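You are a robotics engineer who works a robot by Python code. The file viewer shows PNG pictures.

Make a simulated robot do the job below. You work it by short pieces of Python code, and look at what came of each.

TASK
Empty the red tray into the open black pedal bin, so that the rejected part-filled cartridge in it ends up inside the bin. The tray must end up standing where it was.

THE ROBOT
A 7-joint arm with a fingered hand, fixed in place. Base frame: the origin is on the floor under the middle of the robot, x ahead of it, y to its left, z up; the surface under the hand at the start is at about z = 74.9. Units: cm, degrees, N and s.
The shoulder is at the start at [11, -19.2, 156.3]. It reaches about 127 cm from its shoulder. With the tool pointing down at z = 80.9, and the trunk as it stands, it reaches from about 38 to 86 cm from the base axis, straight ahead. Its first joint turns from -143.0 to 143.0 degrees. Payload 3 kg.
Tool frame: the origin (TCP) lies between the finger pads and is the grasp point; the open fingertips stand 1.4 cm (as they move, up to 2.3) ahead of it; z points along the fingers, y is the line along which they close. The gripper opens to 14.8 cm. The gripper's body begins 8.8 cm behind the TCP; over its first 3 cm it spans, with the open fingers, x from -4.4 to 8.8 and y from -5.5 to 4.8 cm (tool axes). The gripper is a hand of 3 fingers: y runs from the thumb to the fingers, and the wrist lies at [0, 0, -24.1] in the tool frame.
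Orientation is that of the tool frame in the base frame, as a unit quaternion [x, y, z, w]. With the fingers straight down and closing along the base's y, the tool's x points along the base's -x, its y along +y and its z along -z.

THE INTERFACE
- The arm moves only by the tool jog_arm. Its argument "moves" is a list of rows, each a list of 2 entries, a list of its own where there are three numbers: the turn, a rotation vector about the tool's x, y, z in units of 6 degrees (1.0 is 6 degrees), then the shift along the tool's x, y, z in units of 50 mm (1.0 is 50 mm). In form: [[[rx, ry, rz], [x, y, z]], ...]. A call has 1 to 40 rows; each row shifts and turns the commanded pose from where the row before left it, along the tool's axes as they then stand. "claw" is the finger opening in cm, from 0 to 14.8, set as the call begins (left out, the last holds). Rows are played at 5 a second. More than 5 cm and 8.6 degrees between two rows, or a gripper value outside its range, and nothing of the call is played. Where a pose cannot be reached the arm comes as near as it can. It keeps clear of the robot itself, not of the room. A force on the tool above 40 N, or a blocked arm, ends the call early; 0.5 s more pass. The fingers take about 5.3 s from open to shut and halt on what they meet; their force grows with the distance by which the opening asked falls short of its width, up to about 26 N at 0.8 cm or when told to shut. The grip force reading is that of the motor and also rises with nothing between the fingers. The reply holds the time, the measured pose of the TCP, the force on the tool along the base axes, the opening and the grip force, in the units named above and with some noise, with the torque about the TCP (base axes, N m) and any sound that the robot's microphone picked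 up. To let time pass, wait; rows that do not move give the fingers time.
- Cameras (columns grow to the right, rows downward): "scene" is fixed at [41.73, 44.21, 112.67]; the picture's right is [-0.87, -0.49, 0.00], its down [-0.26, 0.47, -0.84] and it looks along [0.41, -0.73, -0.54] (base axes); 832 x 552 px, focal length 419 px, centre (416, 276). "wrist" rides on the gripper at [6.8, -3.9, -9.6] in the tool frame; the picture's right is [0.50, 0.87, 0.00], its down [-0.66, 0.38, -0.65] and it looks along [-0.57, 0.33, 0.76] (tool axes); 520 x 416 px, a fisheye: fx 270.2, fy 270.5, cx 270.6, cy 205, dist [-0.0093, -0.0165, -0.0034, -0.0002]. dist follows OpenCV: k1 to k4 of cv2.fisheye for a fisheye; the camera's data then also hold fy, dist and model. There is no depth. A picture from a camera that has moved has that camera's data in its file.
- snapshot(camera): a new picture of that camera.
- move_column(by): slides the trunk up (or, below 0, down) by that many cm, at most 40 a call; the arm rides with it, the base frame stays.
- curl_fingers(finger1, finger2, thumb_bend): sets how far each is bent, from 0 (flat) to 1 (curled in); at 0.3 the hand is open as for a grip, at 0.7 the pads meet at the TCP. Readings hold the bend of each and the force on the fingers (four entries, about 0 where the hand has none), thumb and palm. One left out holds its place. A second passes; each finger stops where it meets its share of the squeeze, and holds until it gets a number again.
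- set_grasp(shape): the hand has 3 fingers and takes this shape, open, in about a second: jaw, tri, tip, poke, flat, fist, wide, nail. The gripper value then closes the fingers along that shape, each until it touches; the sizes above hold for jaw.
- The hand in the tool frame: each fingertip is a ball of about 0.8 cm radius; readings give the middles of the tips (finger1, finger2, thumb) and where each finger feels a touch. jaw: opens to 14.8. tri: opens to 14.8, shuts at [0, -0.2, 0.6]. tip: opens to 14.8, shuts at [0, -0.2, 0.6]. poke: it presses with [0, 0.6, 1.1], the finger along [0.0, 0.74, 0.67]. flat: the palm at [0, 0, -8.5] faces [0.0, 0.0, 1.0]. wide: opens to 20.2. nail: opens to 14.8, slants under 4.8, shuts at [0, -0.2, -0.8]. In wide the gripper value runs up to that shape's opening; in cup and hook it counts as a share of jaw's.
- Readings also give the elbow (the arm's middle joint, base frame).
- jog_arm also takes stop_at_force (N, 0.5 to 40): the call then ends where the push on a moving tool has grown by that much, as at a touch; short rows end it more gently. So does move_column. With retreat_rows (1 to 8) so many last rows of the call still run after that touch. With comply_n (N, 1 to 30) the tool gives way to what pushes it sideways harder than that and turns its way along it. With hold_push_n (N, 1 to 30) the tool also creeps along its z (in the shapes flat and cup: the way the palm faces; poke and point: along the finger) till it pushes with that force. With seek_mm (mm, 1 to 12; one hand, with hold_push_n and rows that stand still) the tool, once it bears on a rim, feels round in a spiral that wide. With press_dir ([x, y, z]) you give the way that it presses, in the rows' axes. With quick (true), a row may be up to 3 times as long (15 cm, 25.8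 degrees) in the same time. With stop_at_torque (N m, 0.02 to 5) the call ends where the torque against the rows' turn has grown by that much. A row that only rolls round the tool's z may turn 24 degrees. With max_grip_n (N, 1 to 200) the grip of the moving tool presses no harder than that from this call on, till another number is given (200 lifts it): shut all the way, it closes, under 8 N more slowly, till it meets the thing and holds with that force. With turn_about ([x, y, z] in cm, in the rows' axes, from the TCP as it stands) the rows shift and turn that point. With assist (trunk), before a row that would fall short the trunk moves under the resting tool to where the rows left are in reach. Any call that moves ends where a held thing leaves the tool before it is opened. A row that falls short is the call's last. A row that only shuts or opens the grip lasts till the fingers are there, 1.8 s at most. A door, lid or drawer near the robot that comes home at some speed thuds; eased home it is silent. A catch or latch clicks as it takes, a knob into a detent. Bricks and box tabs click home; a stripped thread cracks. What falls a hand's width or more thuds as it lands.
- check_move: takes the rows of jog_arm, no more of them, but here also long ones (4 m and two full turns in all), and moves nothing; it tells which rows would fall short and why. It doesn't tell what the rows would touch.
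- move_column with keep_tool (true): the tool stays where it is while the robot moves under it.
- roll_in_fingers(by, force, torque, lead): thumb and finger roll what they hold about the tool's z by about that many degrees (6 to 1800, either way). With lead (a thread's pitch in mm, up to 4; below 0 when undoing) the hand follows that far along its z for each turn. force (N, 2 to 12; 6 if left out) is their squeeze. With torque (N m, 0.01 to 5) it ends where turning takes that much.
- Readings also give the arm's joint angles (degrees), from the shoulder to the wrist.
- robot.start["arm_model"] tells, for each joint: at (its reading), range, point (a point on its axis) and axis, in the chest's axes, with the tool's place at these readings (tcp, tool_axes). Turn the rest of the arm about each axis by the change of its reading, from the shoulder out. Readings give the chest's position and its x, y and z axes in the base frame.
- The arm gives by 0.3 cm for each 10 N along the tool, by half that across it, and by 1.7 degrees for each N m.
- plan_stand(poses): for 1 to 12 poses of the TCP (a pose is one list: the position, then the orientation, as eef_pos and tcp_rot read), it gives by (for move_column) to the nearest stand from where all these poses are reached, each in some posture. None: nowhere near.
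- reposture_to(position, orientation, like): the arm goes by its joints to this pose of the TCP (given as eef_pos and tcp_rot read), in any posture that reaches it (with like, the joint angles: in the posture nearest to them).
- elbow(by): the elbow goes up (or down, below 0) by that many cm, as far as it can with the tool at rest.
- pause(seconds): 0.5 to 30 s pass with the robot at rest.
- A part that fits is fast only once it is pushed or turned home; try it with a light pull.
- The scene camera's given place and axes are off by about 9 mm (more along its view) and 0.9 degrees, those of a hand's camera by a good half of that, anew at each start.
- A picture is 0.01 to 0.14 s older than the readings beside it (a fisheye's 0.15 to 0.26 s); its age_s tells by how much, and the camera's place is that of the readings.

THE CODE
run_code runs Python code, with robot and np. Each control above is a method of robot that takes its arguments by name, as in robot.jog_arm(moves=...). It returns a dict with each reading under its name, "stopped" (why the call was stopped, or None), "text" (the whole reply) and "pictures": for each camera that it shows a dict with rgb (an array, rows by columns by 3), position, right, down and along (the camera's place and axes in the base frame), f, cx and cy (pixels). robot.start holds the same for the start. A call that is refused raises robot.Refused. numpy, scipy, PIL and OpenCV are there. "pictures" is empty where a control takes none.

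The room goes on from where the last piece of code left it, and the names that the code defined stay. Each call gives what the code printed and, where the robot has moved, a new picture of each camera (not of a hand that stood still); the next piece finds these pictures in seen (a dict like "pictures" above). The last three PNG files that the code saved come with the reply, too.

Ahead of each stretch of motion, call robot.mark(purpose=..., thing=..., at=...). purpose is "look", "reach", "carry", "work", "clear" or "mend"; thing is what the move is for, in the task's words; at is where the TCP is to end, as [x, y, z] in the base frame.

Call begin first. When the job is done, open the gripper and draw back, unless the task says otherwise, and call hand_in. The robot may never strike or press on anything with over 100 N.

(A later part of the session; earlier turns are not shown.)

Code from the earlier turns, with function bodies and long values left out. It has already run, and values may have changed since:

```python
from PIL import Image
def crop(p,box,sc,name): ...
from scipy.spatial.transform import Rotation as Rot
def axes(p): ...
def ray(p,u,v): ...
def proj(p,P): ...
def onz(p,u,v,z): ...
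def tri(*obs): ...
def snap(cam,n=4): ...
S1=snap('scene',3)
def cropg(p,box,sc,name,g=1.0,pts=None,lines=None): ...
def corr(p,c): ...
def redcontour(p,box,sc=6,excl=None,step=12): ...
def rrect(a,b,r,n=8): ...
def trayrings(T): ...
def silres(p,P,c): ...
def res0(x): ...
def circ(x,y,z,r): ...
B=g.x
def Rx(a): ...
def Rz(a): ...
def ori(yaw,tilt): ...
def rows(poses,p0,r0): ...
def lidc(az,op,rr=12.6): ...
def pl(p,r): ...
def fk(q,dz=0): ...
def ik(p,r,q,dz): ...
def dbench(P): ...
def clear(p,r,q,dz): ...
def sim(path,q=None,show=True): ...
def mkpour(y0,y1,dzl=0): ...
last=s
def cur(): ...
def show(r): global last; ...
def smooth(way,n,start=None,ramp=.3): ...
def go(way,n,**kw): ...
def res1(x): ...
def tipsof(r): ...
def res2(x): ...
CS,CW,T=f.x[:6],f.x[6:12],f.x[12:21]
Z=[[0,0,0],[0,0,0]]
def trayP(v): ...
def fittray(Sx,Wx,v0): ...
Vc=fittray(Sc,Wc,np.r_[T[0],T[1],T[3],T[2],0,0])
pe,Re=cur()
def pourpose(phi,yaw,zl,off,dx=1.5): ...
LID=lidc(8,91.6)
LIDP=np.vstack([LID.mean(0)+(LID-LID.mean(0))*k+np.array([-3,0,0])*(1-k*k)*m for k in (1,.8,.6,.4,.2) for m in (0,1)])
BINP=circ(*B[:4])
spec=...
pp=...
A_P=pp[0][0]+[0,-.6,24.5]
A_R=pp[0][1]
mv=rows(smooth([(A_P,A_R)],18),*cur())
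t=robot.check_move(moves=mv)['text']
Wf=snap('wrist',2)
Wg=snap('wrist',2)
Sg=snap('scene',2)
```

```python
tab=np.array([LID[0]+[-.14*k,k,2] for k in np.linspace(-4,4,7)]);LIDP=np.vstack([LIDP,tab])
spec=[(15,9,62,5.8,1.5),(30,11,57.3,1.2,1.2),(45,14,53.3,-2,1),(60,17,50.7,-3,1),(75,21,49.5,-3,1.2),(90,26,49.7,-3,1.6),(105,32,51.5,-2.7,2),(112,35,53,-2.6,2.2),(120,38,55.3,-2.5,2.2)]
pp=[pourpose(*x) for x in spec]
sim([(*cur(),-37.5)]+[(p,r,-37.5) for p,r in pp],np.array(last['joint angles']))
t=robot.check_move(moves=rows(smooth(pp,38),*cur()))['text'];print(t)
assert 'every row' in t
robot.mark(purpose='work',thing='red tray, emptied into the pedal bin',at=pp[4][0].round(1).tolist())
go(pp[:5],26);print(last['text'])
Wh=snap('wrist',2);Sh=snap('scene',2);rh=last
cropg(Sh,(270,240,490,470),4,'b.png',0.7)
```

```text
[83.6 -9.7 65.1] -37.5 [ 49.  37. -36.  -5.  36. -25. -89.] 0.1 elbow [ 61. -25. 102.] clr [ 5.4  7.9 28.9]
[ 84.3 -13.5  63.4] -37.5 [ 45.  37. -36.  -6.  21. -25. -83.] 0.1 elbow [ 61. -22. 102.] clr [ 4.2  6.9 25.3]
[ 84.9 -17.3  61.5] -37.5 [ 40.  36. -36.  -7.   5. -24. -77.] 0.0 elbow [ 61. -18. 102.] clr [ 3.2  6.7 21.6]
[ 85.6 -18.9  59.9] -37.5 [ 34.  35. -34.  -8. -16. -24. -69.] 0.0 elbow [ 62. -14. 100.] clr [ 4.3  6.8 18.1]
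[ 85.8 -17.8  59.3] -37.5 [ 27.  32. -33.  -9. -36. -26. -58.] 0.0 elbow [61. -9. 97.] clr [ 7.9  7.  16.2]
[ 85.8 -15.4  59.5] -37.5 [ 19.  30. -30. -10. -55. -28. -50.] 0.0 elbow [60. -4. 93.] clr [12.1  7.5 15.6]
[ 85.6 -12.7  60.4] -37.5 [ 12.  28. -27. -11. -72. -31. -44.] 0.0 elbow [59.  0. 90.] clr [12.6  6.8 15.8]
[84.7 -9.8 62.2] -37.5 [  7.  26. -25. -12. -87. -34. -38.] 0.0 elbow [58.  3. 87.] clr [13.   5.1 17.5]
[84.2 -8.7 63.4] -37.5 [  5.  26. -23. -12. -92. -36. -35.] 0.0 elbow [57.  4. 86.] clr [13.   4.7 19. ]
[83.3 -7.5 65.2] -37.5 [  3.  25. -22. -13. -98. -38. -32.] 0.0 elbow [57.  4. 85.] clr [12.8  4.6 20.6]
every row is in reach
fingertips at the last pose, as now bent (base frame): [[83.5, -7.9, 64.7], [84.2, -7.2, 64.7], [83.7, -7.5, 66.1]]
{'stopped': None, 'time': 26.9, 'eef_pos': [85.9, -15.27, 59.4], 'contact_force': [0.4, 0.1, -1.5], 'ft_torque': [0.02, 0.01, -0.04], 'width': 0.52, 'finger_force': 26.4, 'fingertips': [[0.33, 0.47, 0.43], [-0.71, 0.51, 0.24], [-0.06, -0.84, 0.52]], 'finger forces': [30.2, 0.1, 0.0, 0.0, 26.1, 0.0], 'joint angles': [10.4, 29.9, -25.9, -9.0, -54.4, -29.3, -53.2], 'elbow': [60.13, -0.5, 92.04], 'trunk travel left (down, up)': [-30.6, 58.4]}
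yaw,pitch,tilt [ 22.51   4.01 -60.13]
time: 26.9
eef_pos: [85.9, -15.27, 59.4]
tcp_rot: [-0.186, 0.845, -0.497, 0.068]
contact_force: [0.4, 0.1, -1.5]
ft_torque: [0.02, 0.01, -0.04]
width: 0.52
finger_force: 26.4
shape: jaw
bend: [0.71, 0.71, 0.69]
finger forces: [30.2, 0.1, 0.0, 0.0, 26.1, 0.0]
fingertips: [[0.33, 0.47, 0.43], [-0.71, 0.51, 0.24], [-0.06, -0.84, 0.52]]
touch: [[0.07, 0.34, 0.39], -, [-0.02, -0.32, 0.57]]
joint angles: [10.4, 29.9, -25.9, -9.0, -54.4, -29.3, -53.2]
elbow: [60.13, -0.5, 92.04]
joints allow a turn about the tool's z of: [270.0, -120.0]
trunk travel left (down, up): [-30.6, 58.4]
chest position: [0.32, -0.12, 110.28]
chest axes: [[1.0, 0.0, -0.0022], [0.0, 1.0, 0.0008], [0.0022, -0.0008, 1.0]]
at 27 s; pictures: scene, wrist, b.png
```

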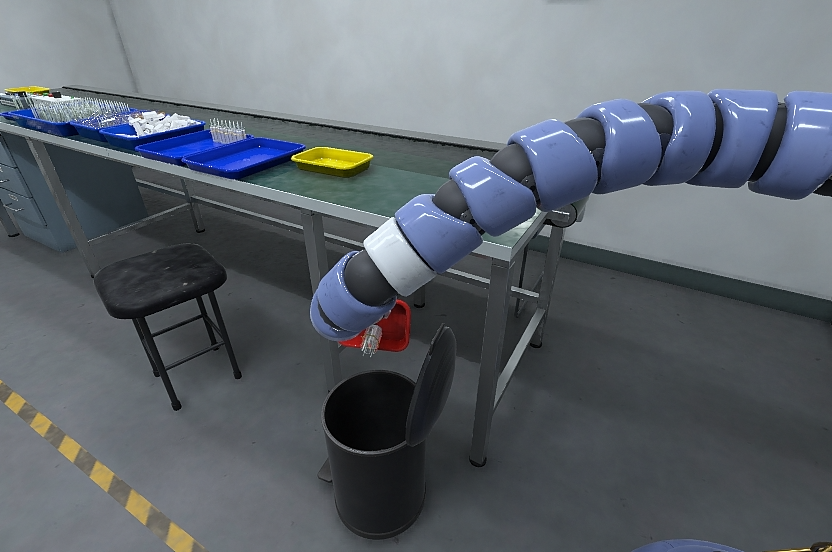

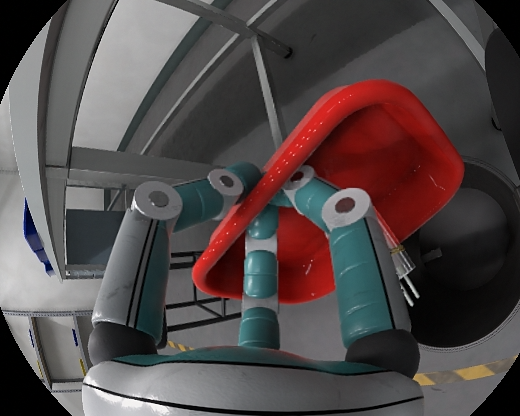

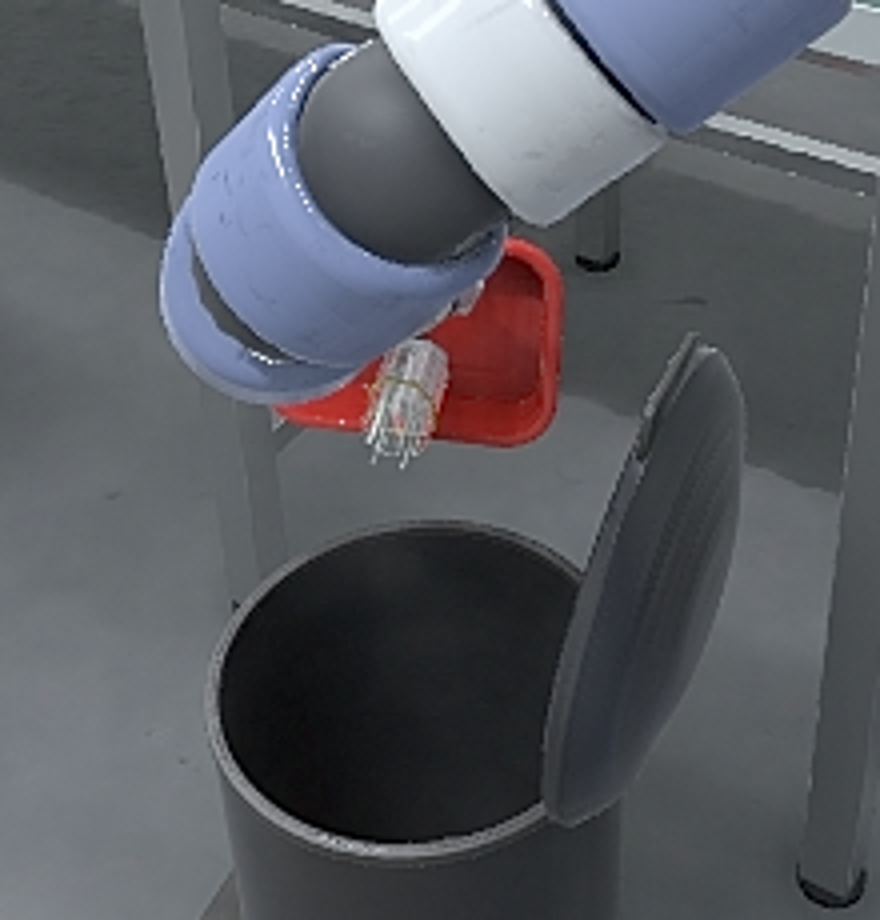

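```python
robot.mark(purpose='work',thing='red tray, emptied into the pedal bin',at=pp[6][0].round(1).tolist())
mv=rows(smooth(pp[5:7],13),*cur());t=robot.check_move(moves=mv)['text'];print(t)
assert 'every row' in t
show(robot.jog_arm(moves=mv));print(last['text'])
Wi=snap('wrist',2);Si=snap('scene',2);ri_=last
cropg(Si,(270,240,490,470),4,'b.png',0.7)
cropg(Wi,(300,100,520,400),3,'c.png',0.6)
```

```text
every row is in reach
fingertips at the last pose, as now bent (base frame): [[84.7, -10.3, 61.7], [85.5, -9.6, 61.7], [85.1, -10.2, 63.0]]
{'stopped': None, 'time': 30.0, 'eef_pos': [84.77, -9.87, 62.21], 'contact_force': [-0.3, 0.3, -1.6], 'ft_torque': [-0.01, -0.01, 0.01], 'width': 0.52, 'finger_force': 26.5, 'fingertips': [[0.33, 0.47, 0.43], [-0.71, 0.51, 0.24], [-0.06, -0.84, 0.52]], 'finger forces': [30.6, 0.0, 0.0, 0.1, 26.2, 0.0], 'joint angles': [-3.6, 25.5, -20.6, -9.2, -86.3, -35.1, -45.0], 'elbow': [54.46, 6.44, 81.61], 'trunk travel left (down, up)': [-30.6, 58.4]}
yaw,pitch,tilt [ 31.02   3.54 -90.03]
time: 30.0
eef_pos: [84.77, -9.87, 62.21]
tcp_rot: [0.21, -0.675, 0.687, -0.168]
contact_force: [-0.3, 0.3, -1.6]
ft_torque: [-0.01, -0.01, 0.01]
width: 0.52
finger_force: 26.5
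shape: jaw
bend: [0.72, 0.71, 0.69]
finger forces: [30.6, 0.0, 0.0, 0.1, 26.2, 0.0]
fingertips: [[0.33, 0.47, 0.43], [-0.71, 0.51, 0.24], [-0.06, -0.84, 0.52]]
touch: [[0.13, 0.31, 0.43], -, [0.01, -0.28, 0.53]]
joint angles: [-3.6, 25.5, -20.6, -9.2, -86.3, -35.1, -45.0]
elbow: [54.46, 6.44, 81.61]
joints allow a turn about the tool's z of: [250.0, -130.0]
trunk travel left (down, up): [-30.6, 58.4]
chest position: [0.29, -0.09, 110.28]
chest axes: [[1.0, 0.0, -0.002], [0.0, 1.0, 0.0005], [0.002, -0.0005, 1.0]]
heard: thud
at 30 s; pictures: scene, wrist, b.png, c.png
```

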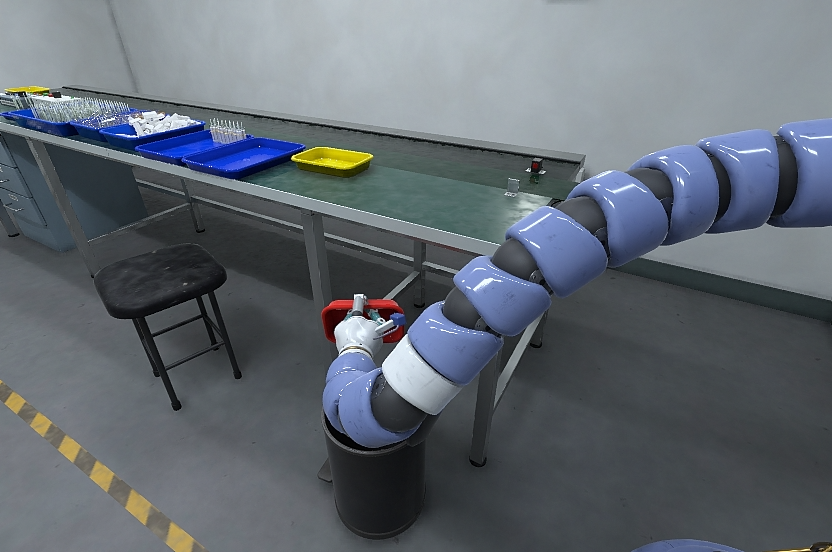

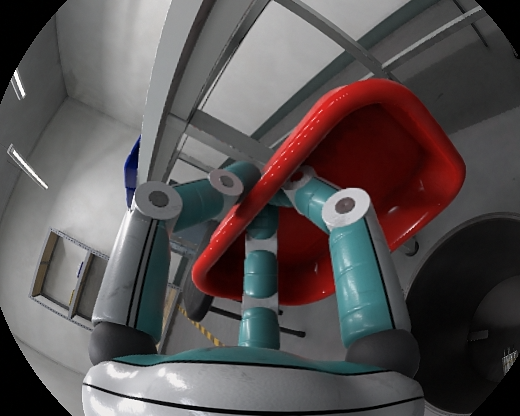

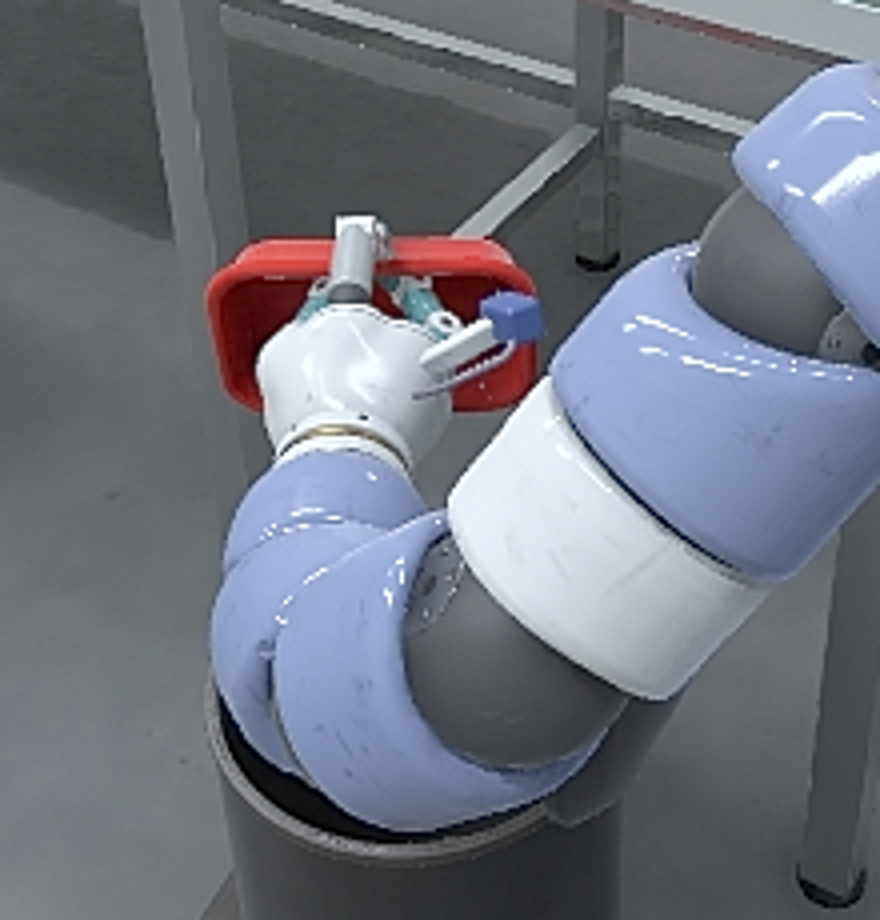

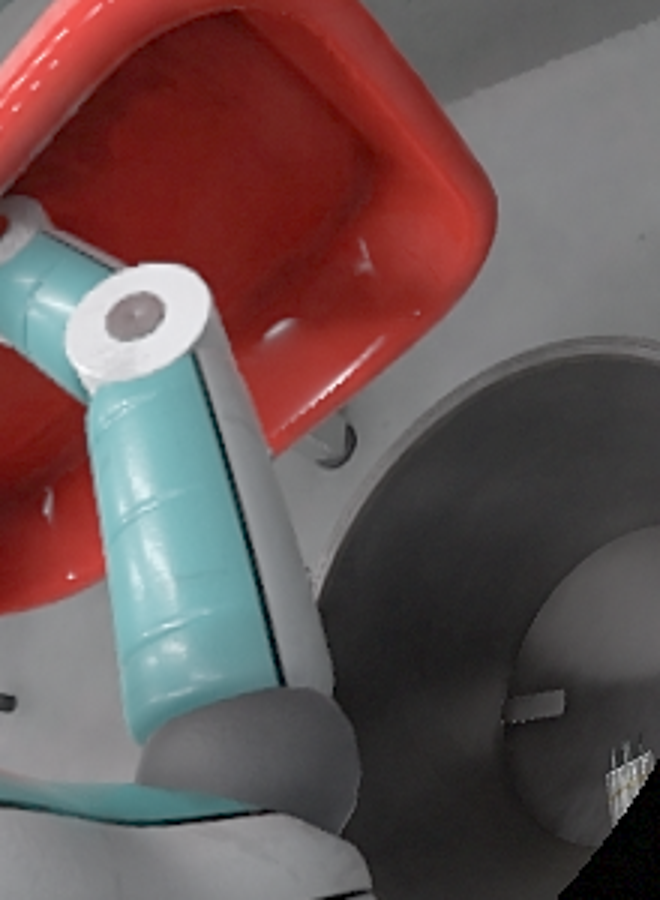

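```python
BP=np.array([84.5,-10.5,65.0])
ps=smooth([(BP,A_R)],22,ramp=.22)
sim([(*cur(),-37.5)]+[(p,r,-37.5) for p,r in ps[1::2]],np.array(last['joint angles']))
mv=rows(ps,*cur());print(max(np.linalg.norm(m[0])*6 for m in mv));print(robot.check_move(moves=mv)['text'])
```

```text
[84.8 -9.9 62.2] -37.5 [  5.  26. -24. -12. -86. -34. -37.] 0.0 elbow [58.  3. 87.] clr [13.   5.1 17.6]
[84.8 -9.9 62.3] -37.5 [  5.  27. -24. -12. -82. -33. -36.] 0.0 elbow [58.  4. 88.] clr [13.1  5.5 17.7]
[84.7 -9.9 62.5] -37.5 [  7.  29. -27. -13. -71. -31. -36.] 0.0 elbow [58.  4. 92.] clr [13.4  6.7 18.1]
[ 84.7 -10.   62.8] -37.5 [  8.  32. -28. -14. -57. -27. -37.] 0.0 elbow [59.  4. 97.] clr [13.7  8.  18.9]
[ 84.7 -10.1  63.1] -37.5 [  7.  35. -28. -15. -44. -23. -41.] 0.0 elbow [ 59.   4. 101.] clr [13.9  7.7 19.9]
[ 84.7 -10.1  63.4] -37.5 [  6.  36. -25. -16. -33. -19. -48.] 0.0 elbow [ 60.   4. 105.] clr [14.3  7.5 21.1]
[ 84.6 -10.2  63.8] -37.5 [ -2.  37. -15. -17. -31. -16. -58.] 0.6 elbow [ 64.   2. 109.] clr [12.4  7.3 22.3]
[ 84.6 -10.3  64.1] -37.5 [-38.  37.  22. -12. -40. -18. -91.] 0.0 elbow [ 59.  -2. 107.] clr [10.5  7.2 23.6]
[ 84.6 -10.4  64.4] -37.5 [ -38.   37.   25.   -9.  -25.  -21. -106.] 0.0 elbow [ 59.  -5. 106.] clr [ 8.5  7.4 25.1]
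[ 84.5 -10.4  64.7] -37.5 [ -32.   37.   24.   -9.  -13.  -23. -114.] 0.0 elbow [ 61.  -9. 106.] clr [ 6.5  7.8 27. ]
[ 84.5 -10.5  64.9] -37.5 [ -26.   37.   23.   -9.   -3.  -24. -118.] 0.0 elbow [ 62. -12. 106.] clr [ 5.1  8.4 28.4]
[ 84.5 -10.5  65. ] -37.5 [ -24.   37.   22.   -9.   -0.  -25. -119.] 0.0 elbow [ 62. -14. 106.] clr [ 4.7  8.6 28.8]
5.935924631369272
every row is in reach
fingertips at the last pose, as now bent (base frame): [[84.1, -9.9, 64.7], [85.1, -9.8, 64.9], [84.7, -11.1, 64.3]]
at 30 s; pictures: scene, wrist
```

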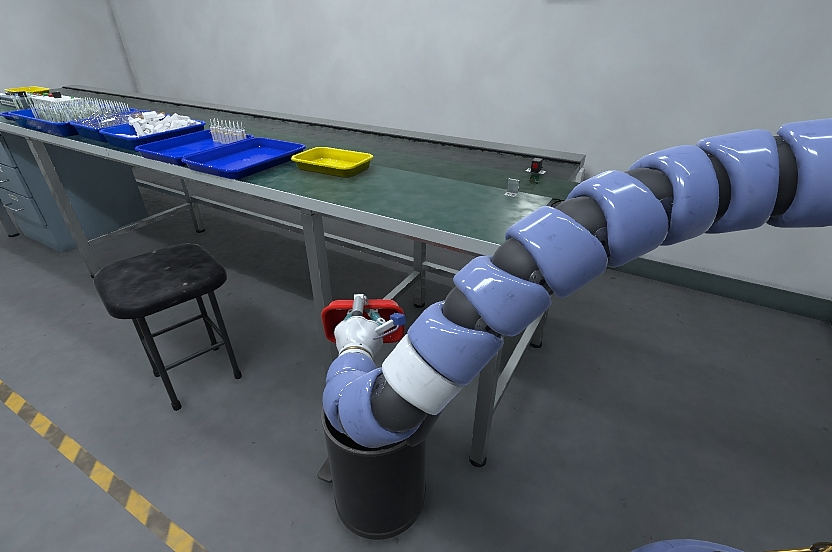

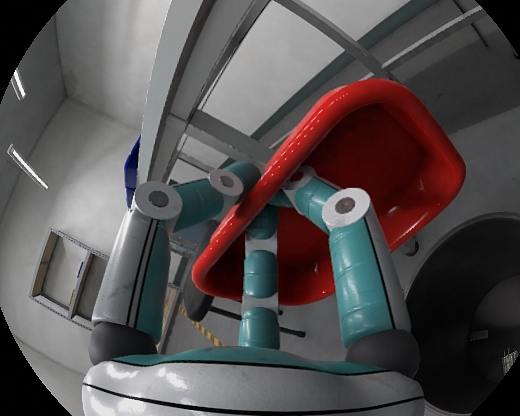

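```python
p,r=cur();st=(p+[0,0,25],r)
HP=np.array([84.6,-40.2,80.0]);HR=ori(4.3,14)
mid=(np.array([85.3,-24,86.5]),r*Rot.from_rotvec((r.inv()*HR).as_rotvec()*.55))
mid2=(np.array([84.8,-37.5,83.5]),r*Rot.from_rotvec((r.inv()*HR).as_rotvec()*.96))
ps=smooth([mid,mid2,(HP,HR)],28,start=st,ramp=.22)
sim([(*st,-12.5)]+[(p,r,-12.5) for p,r in ps[1::2]],np.array(last['joint angles']))
mv=rows(ps,*st);print(max(np.linalg.norm(m[0])*6 for m in mv));print(robot.check_move(moves=mv)['text'])
print([clear(p+[0,0,d],r,np.array(last['joint angles']),-37.5+d).round(1) for d in range(0,26,5)])
```

```text
[84.8 -9.9 87.2] -12.5 [  5.  26. -24. -12. -86. -34. -37.] 0.0 elbow [ 58.   3. 112.] clr [ 9.9 18.3 42.4]
[ 84.8 -10.2  87.2] -12.5 [  5.  27. -24. -12. -84. -34. -36.] 0.0 elbow [ 58.   3. 113.] clr [ 9.7 18.2 42.4]
[ 84.9 -11.5  87.2] -12.5 [  7.  28. -26. -13. -76. -32. -34.] 0.0 elbow [ 59.   3. 115.] clr [ 9.3 17.8 42.3]
[ 85.1 -13.6  87.1] -12.5 [  9.  30. -27. -14. -66. -28. -33.] 0.0 elbow [ 59.   2. 119.] clr [ 8.6 17.4 42.1]
[ 85.2 -15.9  87. ] -12.5 [ 11.  33. -28. -15. -57. -24. -33.] 0.0 elbow [ 60.   1. 123.] clr [ 7.7 17.3 42.2]
[ 85.2 -18.4  86.9] -12.5 [ 12.  34. -27. -16. -49. -20. -36.] 0.0 elbow [ 62.  -0. 126.] clr [ 6.9 17.5 42.6]
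[ 85.3 -21.   86.7] -12.5 [ 14.  36. -26. -17. -40. -17. -43.] 0.0 elbow [ 63.  -3. 129.] clr [ 6.1 18.  42.8]
[ 85.3 -23.7  86.5] -12.5 [ 17.  37. -24. -17. -29. -14. -55.] 0.0 elbow [ 64.  -8. 131.] clr [ 5.4 18.9 43.3]
[ 85.3 -26.6  86.2] -12.5 [ 16.  37. -16. -17. -21. -13. -72.] 0.5 elbow [ 67. -14. 133.] clr [ 4.9 20.3 44.1]
[ 85.2 -29.9  85.7] -12.5 [ 12.  37.  -5. -17. -12. -13. -95.] 0.0 elbow [ 68. -22. 135.] clr [ 4.9 21.8 45.2]
[ 85.  -33.2  85. ] -12.5 [  16.   36.   -2.  -15.    1.  -16. -112.] 0.0 elbow [ 68. -29. 133.] clr [ 5.3 23.4 46.2]
[ 84.9 -36.3  84.1] -12.5 [  20.   35.   -0.  -13.    9.  -19. -120.] 0.0 elbow [ 67. -34. 131.] clr [ 5.7 24.8 46.9]
[ 84.7 -38.6  82.5] -12.5 [  23.   34.   -0.  -11.   12.  -21. -124.] 0.0 elbow [ 66. -37. 128.] clr [ 5.  25.4 46.5]
[ 84.6 -39.9  80.6] -12.5 [  24.   33.   -0.  -10.   13.  -22. -125.] 0.0 elbow [ 65. -39. 125.] clr [ 3.3 25.  45.2]
[ 84.6 -40.2  80. ] -12.5 [  25.   32.   -0.   -9.   13.  -23. -125.] 0.0 elbow [ 65. -39. 124.] clr [ 2.8 24.9 44.7]
5.929248128091339
every row is in reach
fingertips at the last pose, as now bent (base frame): [[84.4, -39.6, 54.9], [85.4, -39.6, 55.0], [84.8, -40.8, 54.4]]
[array([13. ,  5.1, 17.6]), array([10.8,  8.6, 22.5]), array([ 9.7,  9.5, 27.5]), array([ 9. , 11.5, 32.4]), array([ 9. , 14.5, 37.4]), array([ 9.9, 18.3, 42.4])]
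at 30 s; pictures: scene, wrist
```

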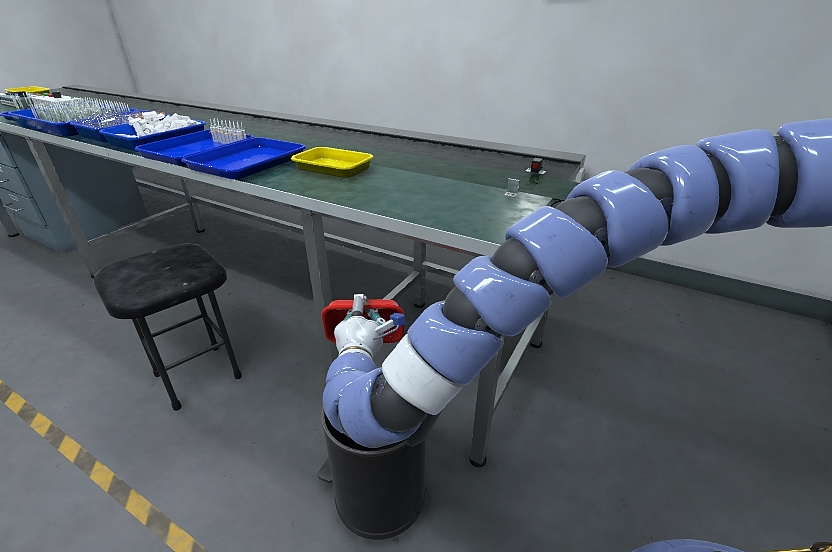

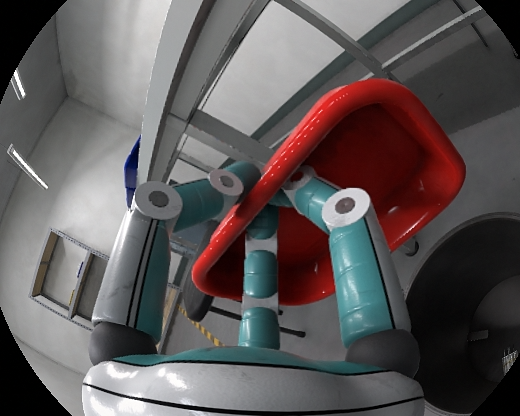

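```python
robot.mark(purpose='carry',thing='red tray',at=[84.9,-40.2,77.1])
show(robot.move_column(by=26))
Wj=snap('wrist',2);cropg(Wj,(380,220,520,416),5,'c.png',0.6)
assert last['stopped'] is None and last['finger_force']>15
p,r=cur();HP=np.array([84.85,-40.2,79.8])
mid=(np.array([85.5,-25,86.7]),r*Rot.from_rotvec((r.inv()*HR).as_rotvec()*.55))
mid2=(np.array([85,-38,83.3]),r*Rot.from_rotvec((r.inv()*HR).as_rotvec()*.96))
mv=rows(smooth([mid,mid2,(HP,HR)],27,ramp=.22),*cur());t=robot.check_move(moves=mv)['text'];print(t)
assert 'every row' in t
show(robot.jog_arm(moves=mv))
Wk=snap('wrist',2);Sk=snap('scene',2);rk=last
Vk=fittray(Sk,Wk,Vc+[0,0,2.7,0,0,0]);print(Vc)
cropg(Sk,(370,110,490,230),8,'b.png',0.8,lines=[proj(corr(Sk,CS),trayP(Vk)[i]) for i in (0,5)])
```

```text
{'stopped': None, 'time': 33.7, 'eef_pos': [84.8, -9.83, 88.21], 'contact_force': [-0.4, -0.1, -1.1], 'ft_torque': [0.03, 0.0, 0.0], 'width': 0.52, 'finger_force': 26.6, 'fingertips': [[0.33, 0.47, 0.43], [-0.71, 0.51, 0.24], [-0.06, -0.84, 0.52]], 'finger forces': [30.7, 0.0, 0.0, 0.0, 26.1, 0.0], 'joint angles': [-3.0, 25.5, -21.0, -9.2, -86.5, -35.2, -45.2], 'elbow': [54.44, 6.36, 107.6], 'trunk travel left (down, up)': [-56.6, 32.4]}
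yaw,pitch,tilt [ 31.02   3.54 -90.03]
every row is in reach
fingertips at the last pose, as now bent (base frame): [[84.5, -39.7, 79.6], [85.5, -39.7, 79.8], [84.9, -40.9, 79.2]]
{'stopped': None, 'time': 43.0, 'eef_pos': [84.93, -40.3, 79.88], 'contact_force': [-0.3, 0.4, -0.9], 'ft_torque': [-0.06, 0.0, 0.02], 'width': 0.54, 'finger_force': 25.7, 'fingertips': [[0.33, 0.47, 0.43], [-0.71, 0.51, 0.24], [-0.06, -0.84, 0.52]], 'finger forces': [30.4, 0.1, 0.0, 0.1, 27.3, 0.0], 'joint angles': [45.8, 24.7, -16.4, 3.2, 4.2, -31.1, -107.9], 'elbow': [60.05, -42.21, 114.68], 'trunk travel left (down, up)': [-56.6, 32.4]}
yaw,pitch,tilt [ 4.31  0.3  13.58]
tray [ 85.06 -35.3   78.12   0.79  -0.08   1.58] 10.5
[ 84.91 -35.1   75.09   0.62   0.1    0.44]
at 43 s; pictures: scene, wrist, c.png, b.png
```

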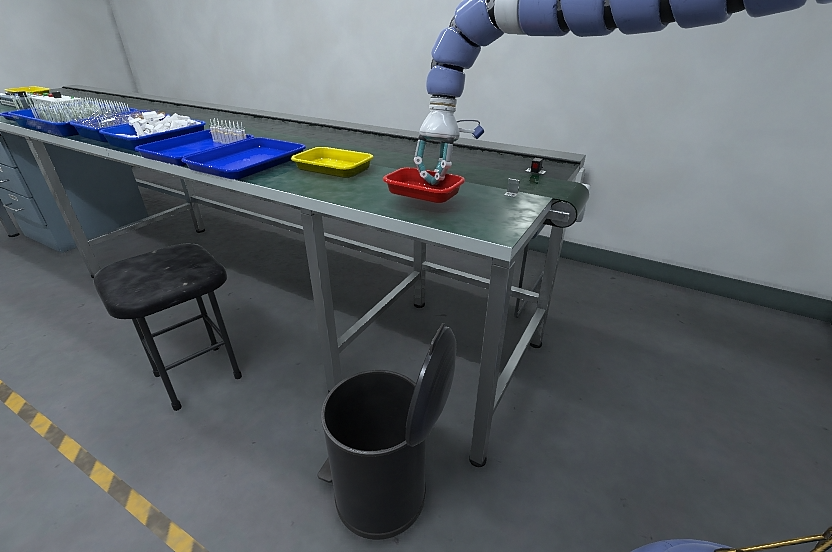

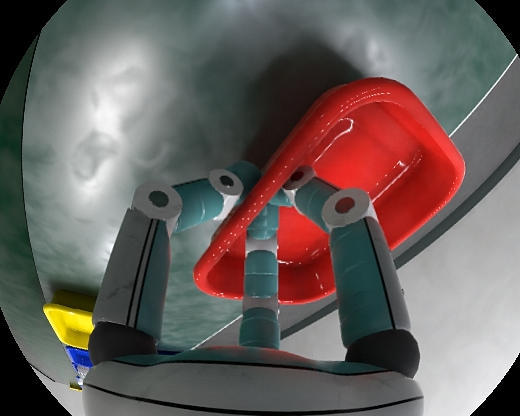

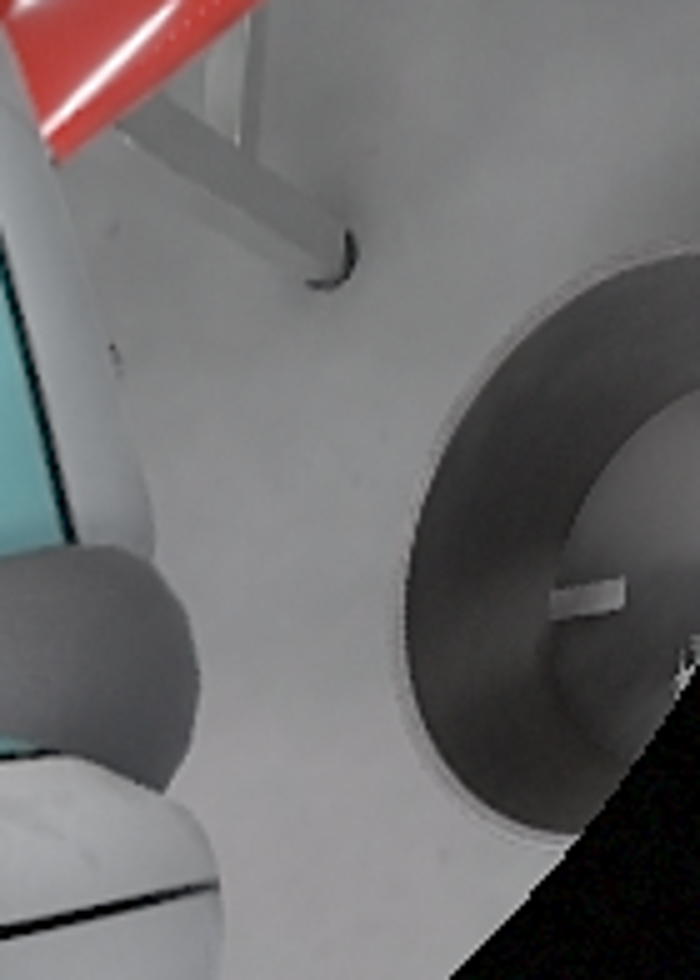

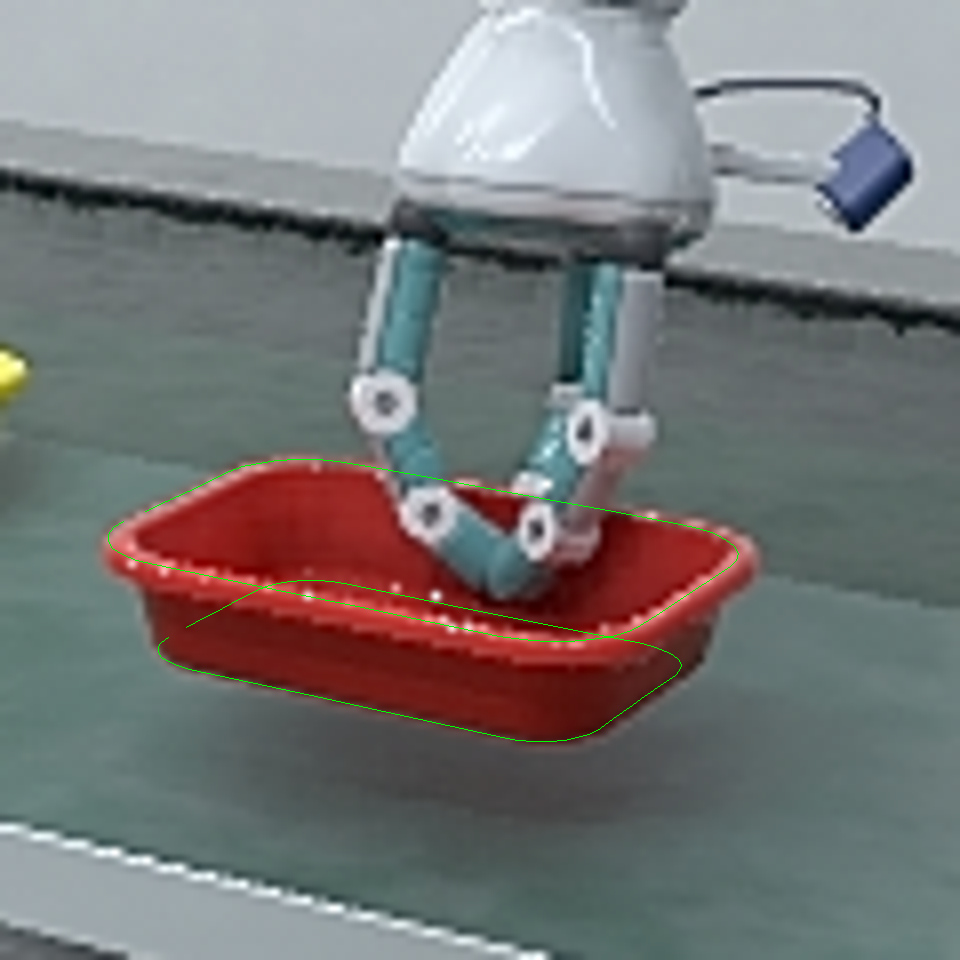

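```python
go([([84.83,-40.2,76.8],ori(4.2,12.7))],9,stop_at_force=3)
Wl=snap('wrist',2);Sl=snap('scene',2)
Vl=fittray(Sl,Wl,Vc);print(Vc)
cropg(Sl,(370,110,490,230),8,'b.png',0.8,lines=[proj(corr(Sl,CS),trayrings(T)[i]) for i in (0,5)])
```

```text
{'stopped': "stopped in row 9: the force on the tool changed by as much as was asked; the commanded pose now lies on the row's line, as far along as the tool got", 'time': 45.5, 'eef_pos': [84.65, -40.21, 76.99], 'contact_force': [-0.7, 0.0, -0.4], 'ft_torque': [-0.04, 0.01, -0.01], 'width': 0.54, 'finger_force': 26.0, 'fingertips': [[0.33, 0.47, 0.43], [-0.71, 0.51, 0.24], [-0.06, -0.84, 0.52]], 'finger forces': [30.6, 0.0, 0.0, 0.0, 27.5, 0.1], 'joint angles': [43.6, 24.6, -14.9, 2.3, 4.3, -29.7, -109.0], 'elbow': [60.37, -41.54, 113.2], 'trunk travel left (down, up)': [-56.5, 32.5]}
yaw,pitch,tilt [ 4.39  0.07 13.1 ]
tray [ 84.85 -35.27  75.19   0.93  -0.09   1.37] 13.4
[ 84.91 -35.1   75.09   0.62   0.1    0.44]
at 45 s; pictures: scene, wrist, b.png
```

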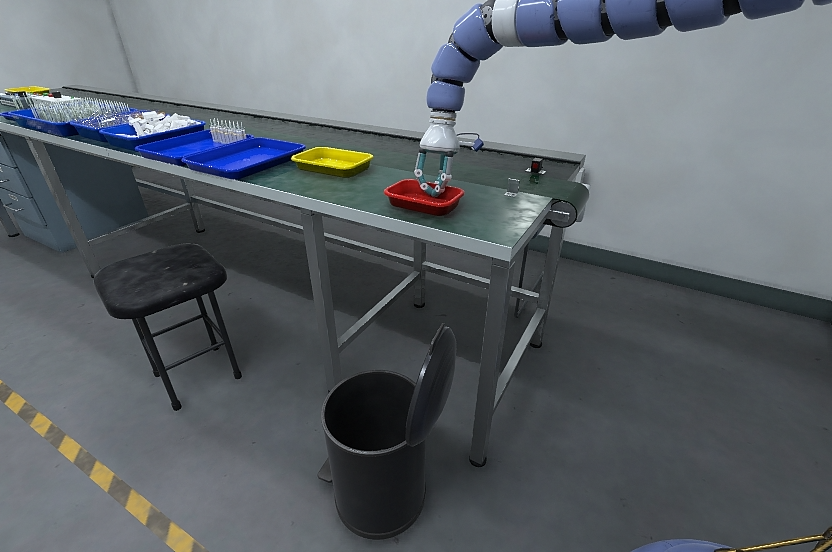

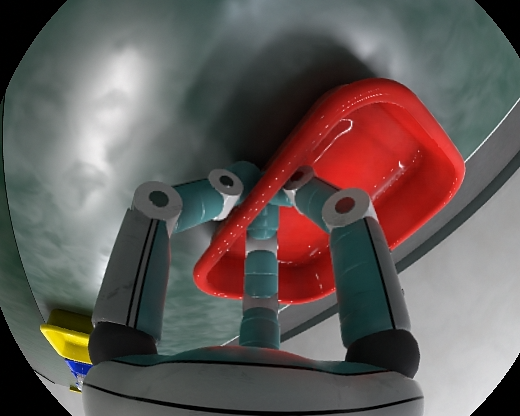

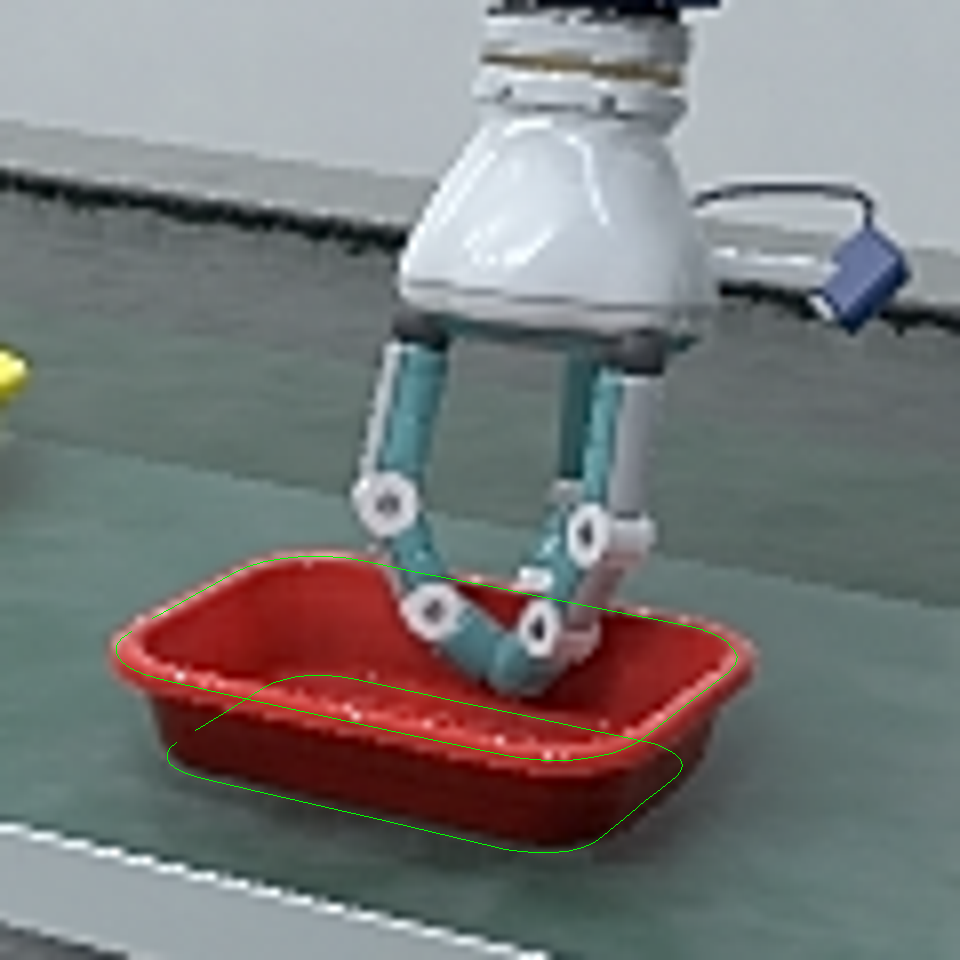

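```python
p,r=cur()
robot.mark(purpose='clear',thing='red tray',at=[83.5,-44.5,93.0])
show(robot.jog_arm(moves=[Z],claw=3.2))
assert last['width']>2.7
go([(p+[0,-.6,2],r),(p+[0,-2.2,8],r)],7)
go([([83.5,-44.5,93.0],r)],7,claw=14.8)
Wm=snap('wrist',2);Sm=snap('scene',3)
cropg(Sm,(370,155,490,235),8,'b.png',0.8,lines=[proj(corr(Sm,CS),trayrings(T)[i]) for i in (0,5)])
d=np.abs(Sm['rgb']*S1['rgb'].mean()/Sm['rgb'].mean()-S1['rgb']).max(2)
Image.fromarray(np.clip(d*4,0,255).astype(np.uint8)).save('c.png')
```

```text
{'stopped': None, 'time': 46.6, 'eef_pos': [84.66, -40.21, 77.02], 'contact_force': [1.0, 0.8, 0.8], 'ft_torque': [-0.05, -0.01, 0.0], 'width': 3.29, 'finger_force': 0.1, 'fingertips': [[2.01, 1.29, 0.68], [-2.1, 1.21, 0.46], [0.01, -2.35, 0.63]], 'finger forces': [0.0, 0.0, 0.0, 0.1, 0.5, 0.0], 'joint angles': [43.5, 24.6, -14.8, 2.3, 4.4, -29.7, -109.1], 'elbow': [60.37, -41.54, 113.2], 'trunk travel left (down, up)': [-56.5, 32.5]}
yaw,pitch,tilt [ 4.38 -0.05 13.21]
{'stopped': None, 'time': 48.4, 'eef_pos': [84.77, -42.37, 84.88], 'contact_force': [0.8, -0.7, -0.3], 'ft_torque': [0.06, 0.0, 0.03], 'width': 3.19, 'finger_force': 0.0, 'fingertips': [[2.08, 1.25, 0.63], [-2.06, 1.32, 0.57], [0.01, -2.35, 0.63]], 'finger forces': [0.0, 0.0, 0.0, 0.0, 0.0, 0.1], 'joint angles': [51.4, 27.2, -19.4, 1.4, 7.3, -31.0, -107.0], 'elbow': [59.97, -44.27, 119.8], 'trunk travel left (down, up)': [-56.5, 32.5]}
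yaw,pitch,tilt [ 4.38 -0.04 13.1 ]
{'stopped': None, 'time': 50.4, 'eef_pos': [83.37, -44.45, 93.15], 'contact_force': [0.6, 0.9, -0.6], 'ft_torque': [-0.03, 0.01, 0.0], 'width': 14.7, 'finger_force': 0.1, 'fingertips': [[7.19, 4.2, 0.63], [-7.13, 4.03, 0.64], [-0.01, -8.23, 0.57]], 'finger forces': [0.1, 0.0, 0.0, 0.0, 0.1, 0.1], 'joint angles': [59.0, 30.5, -23.5, 0.3, 13.3, -31.9, -105.3], 'elbow': [58.58, -46.47, 126.56], 'trunk travel left (down, up)': [-56.5, 32.5]}
yaw,pitch,tilt [ 4.41  0.2  12.88]
at 50 s; pictures: scene, wrist, b.png, c.png
```

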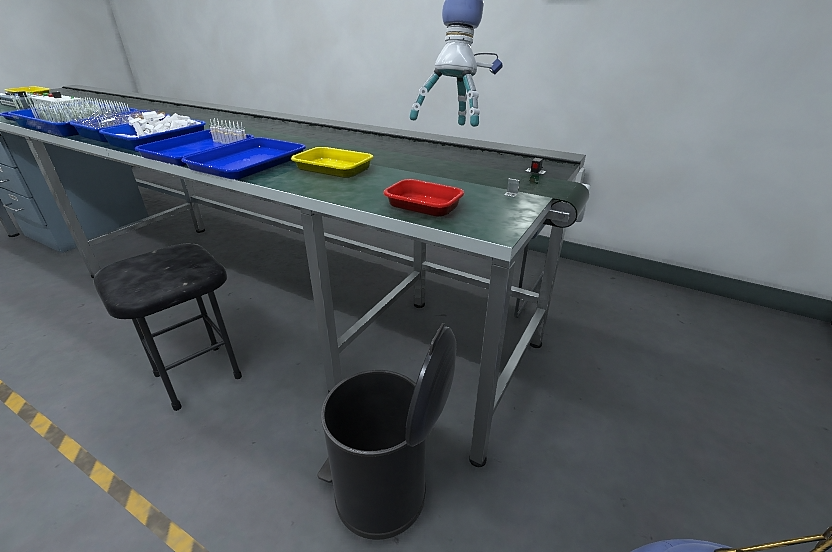

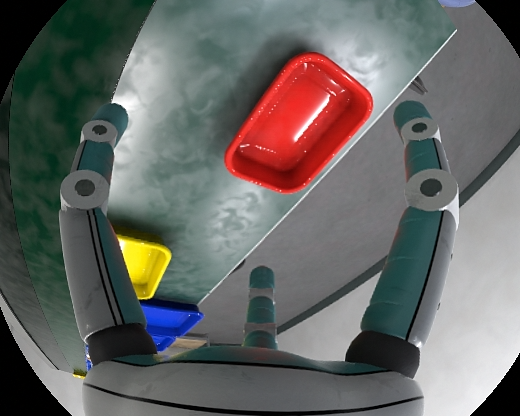

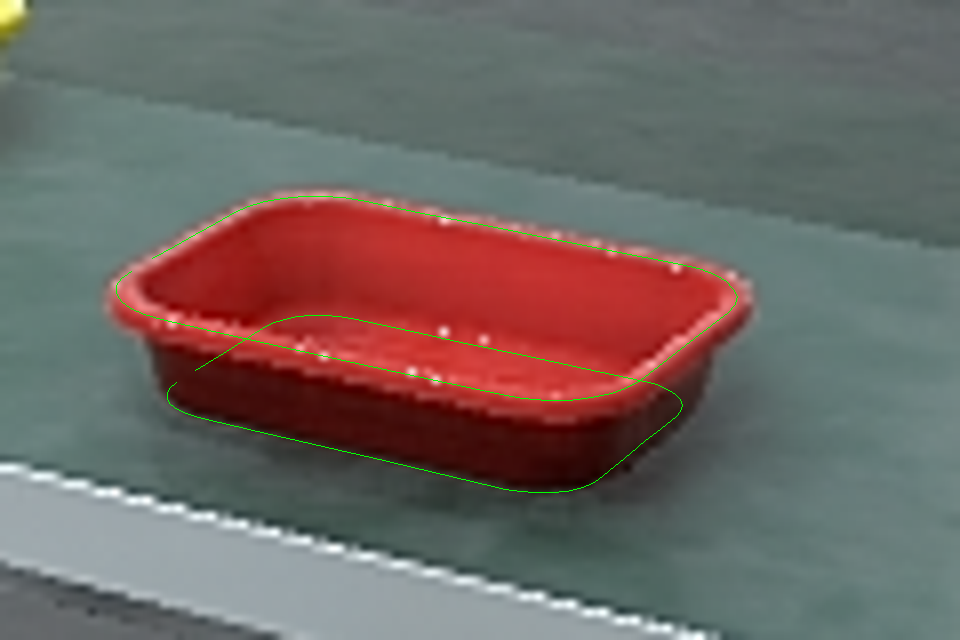

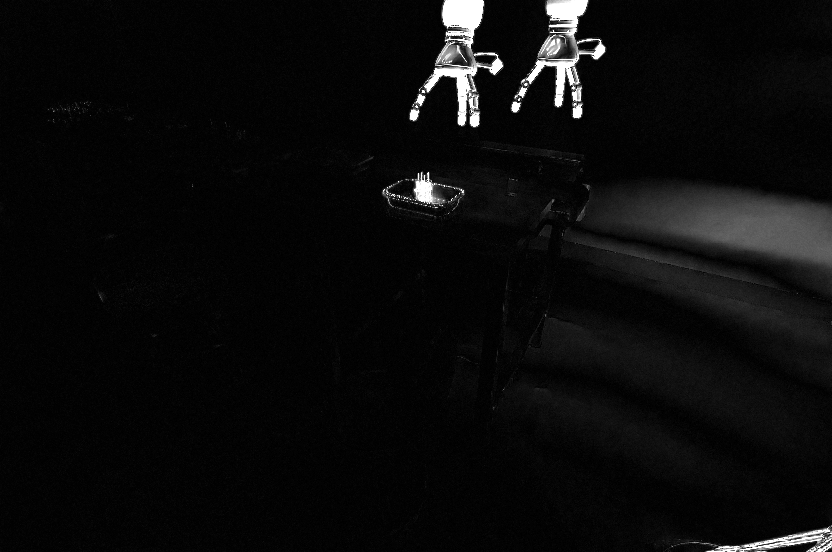

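Request:
hand_in()

```text
Handed in.
```

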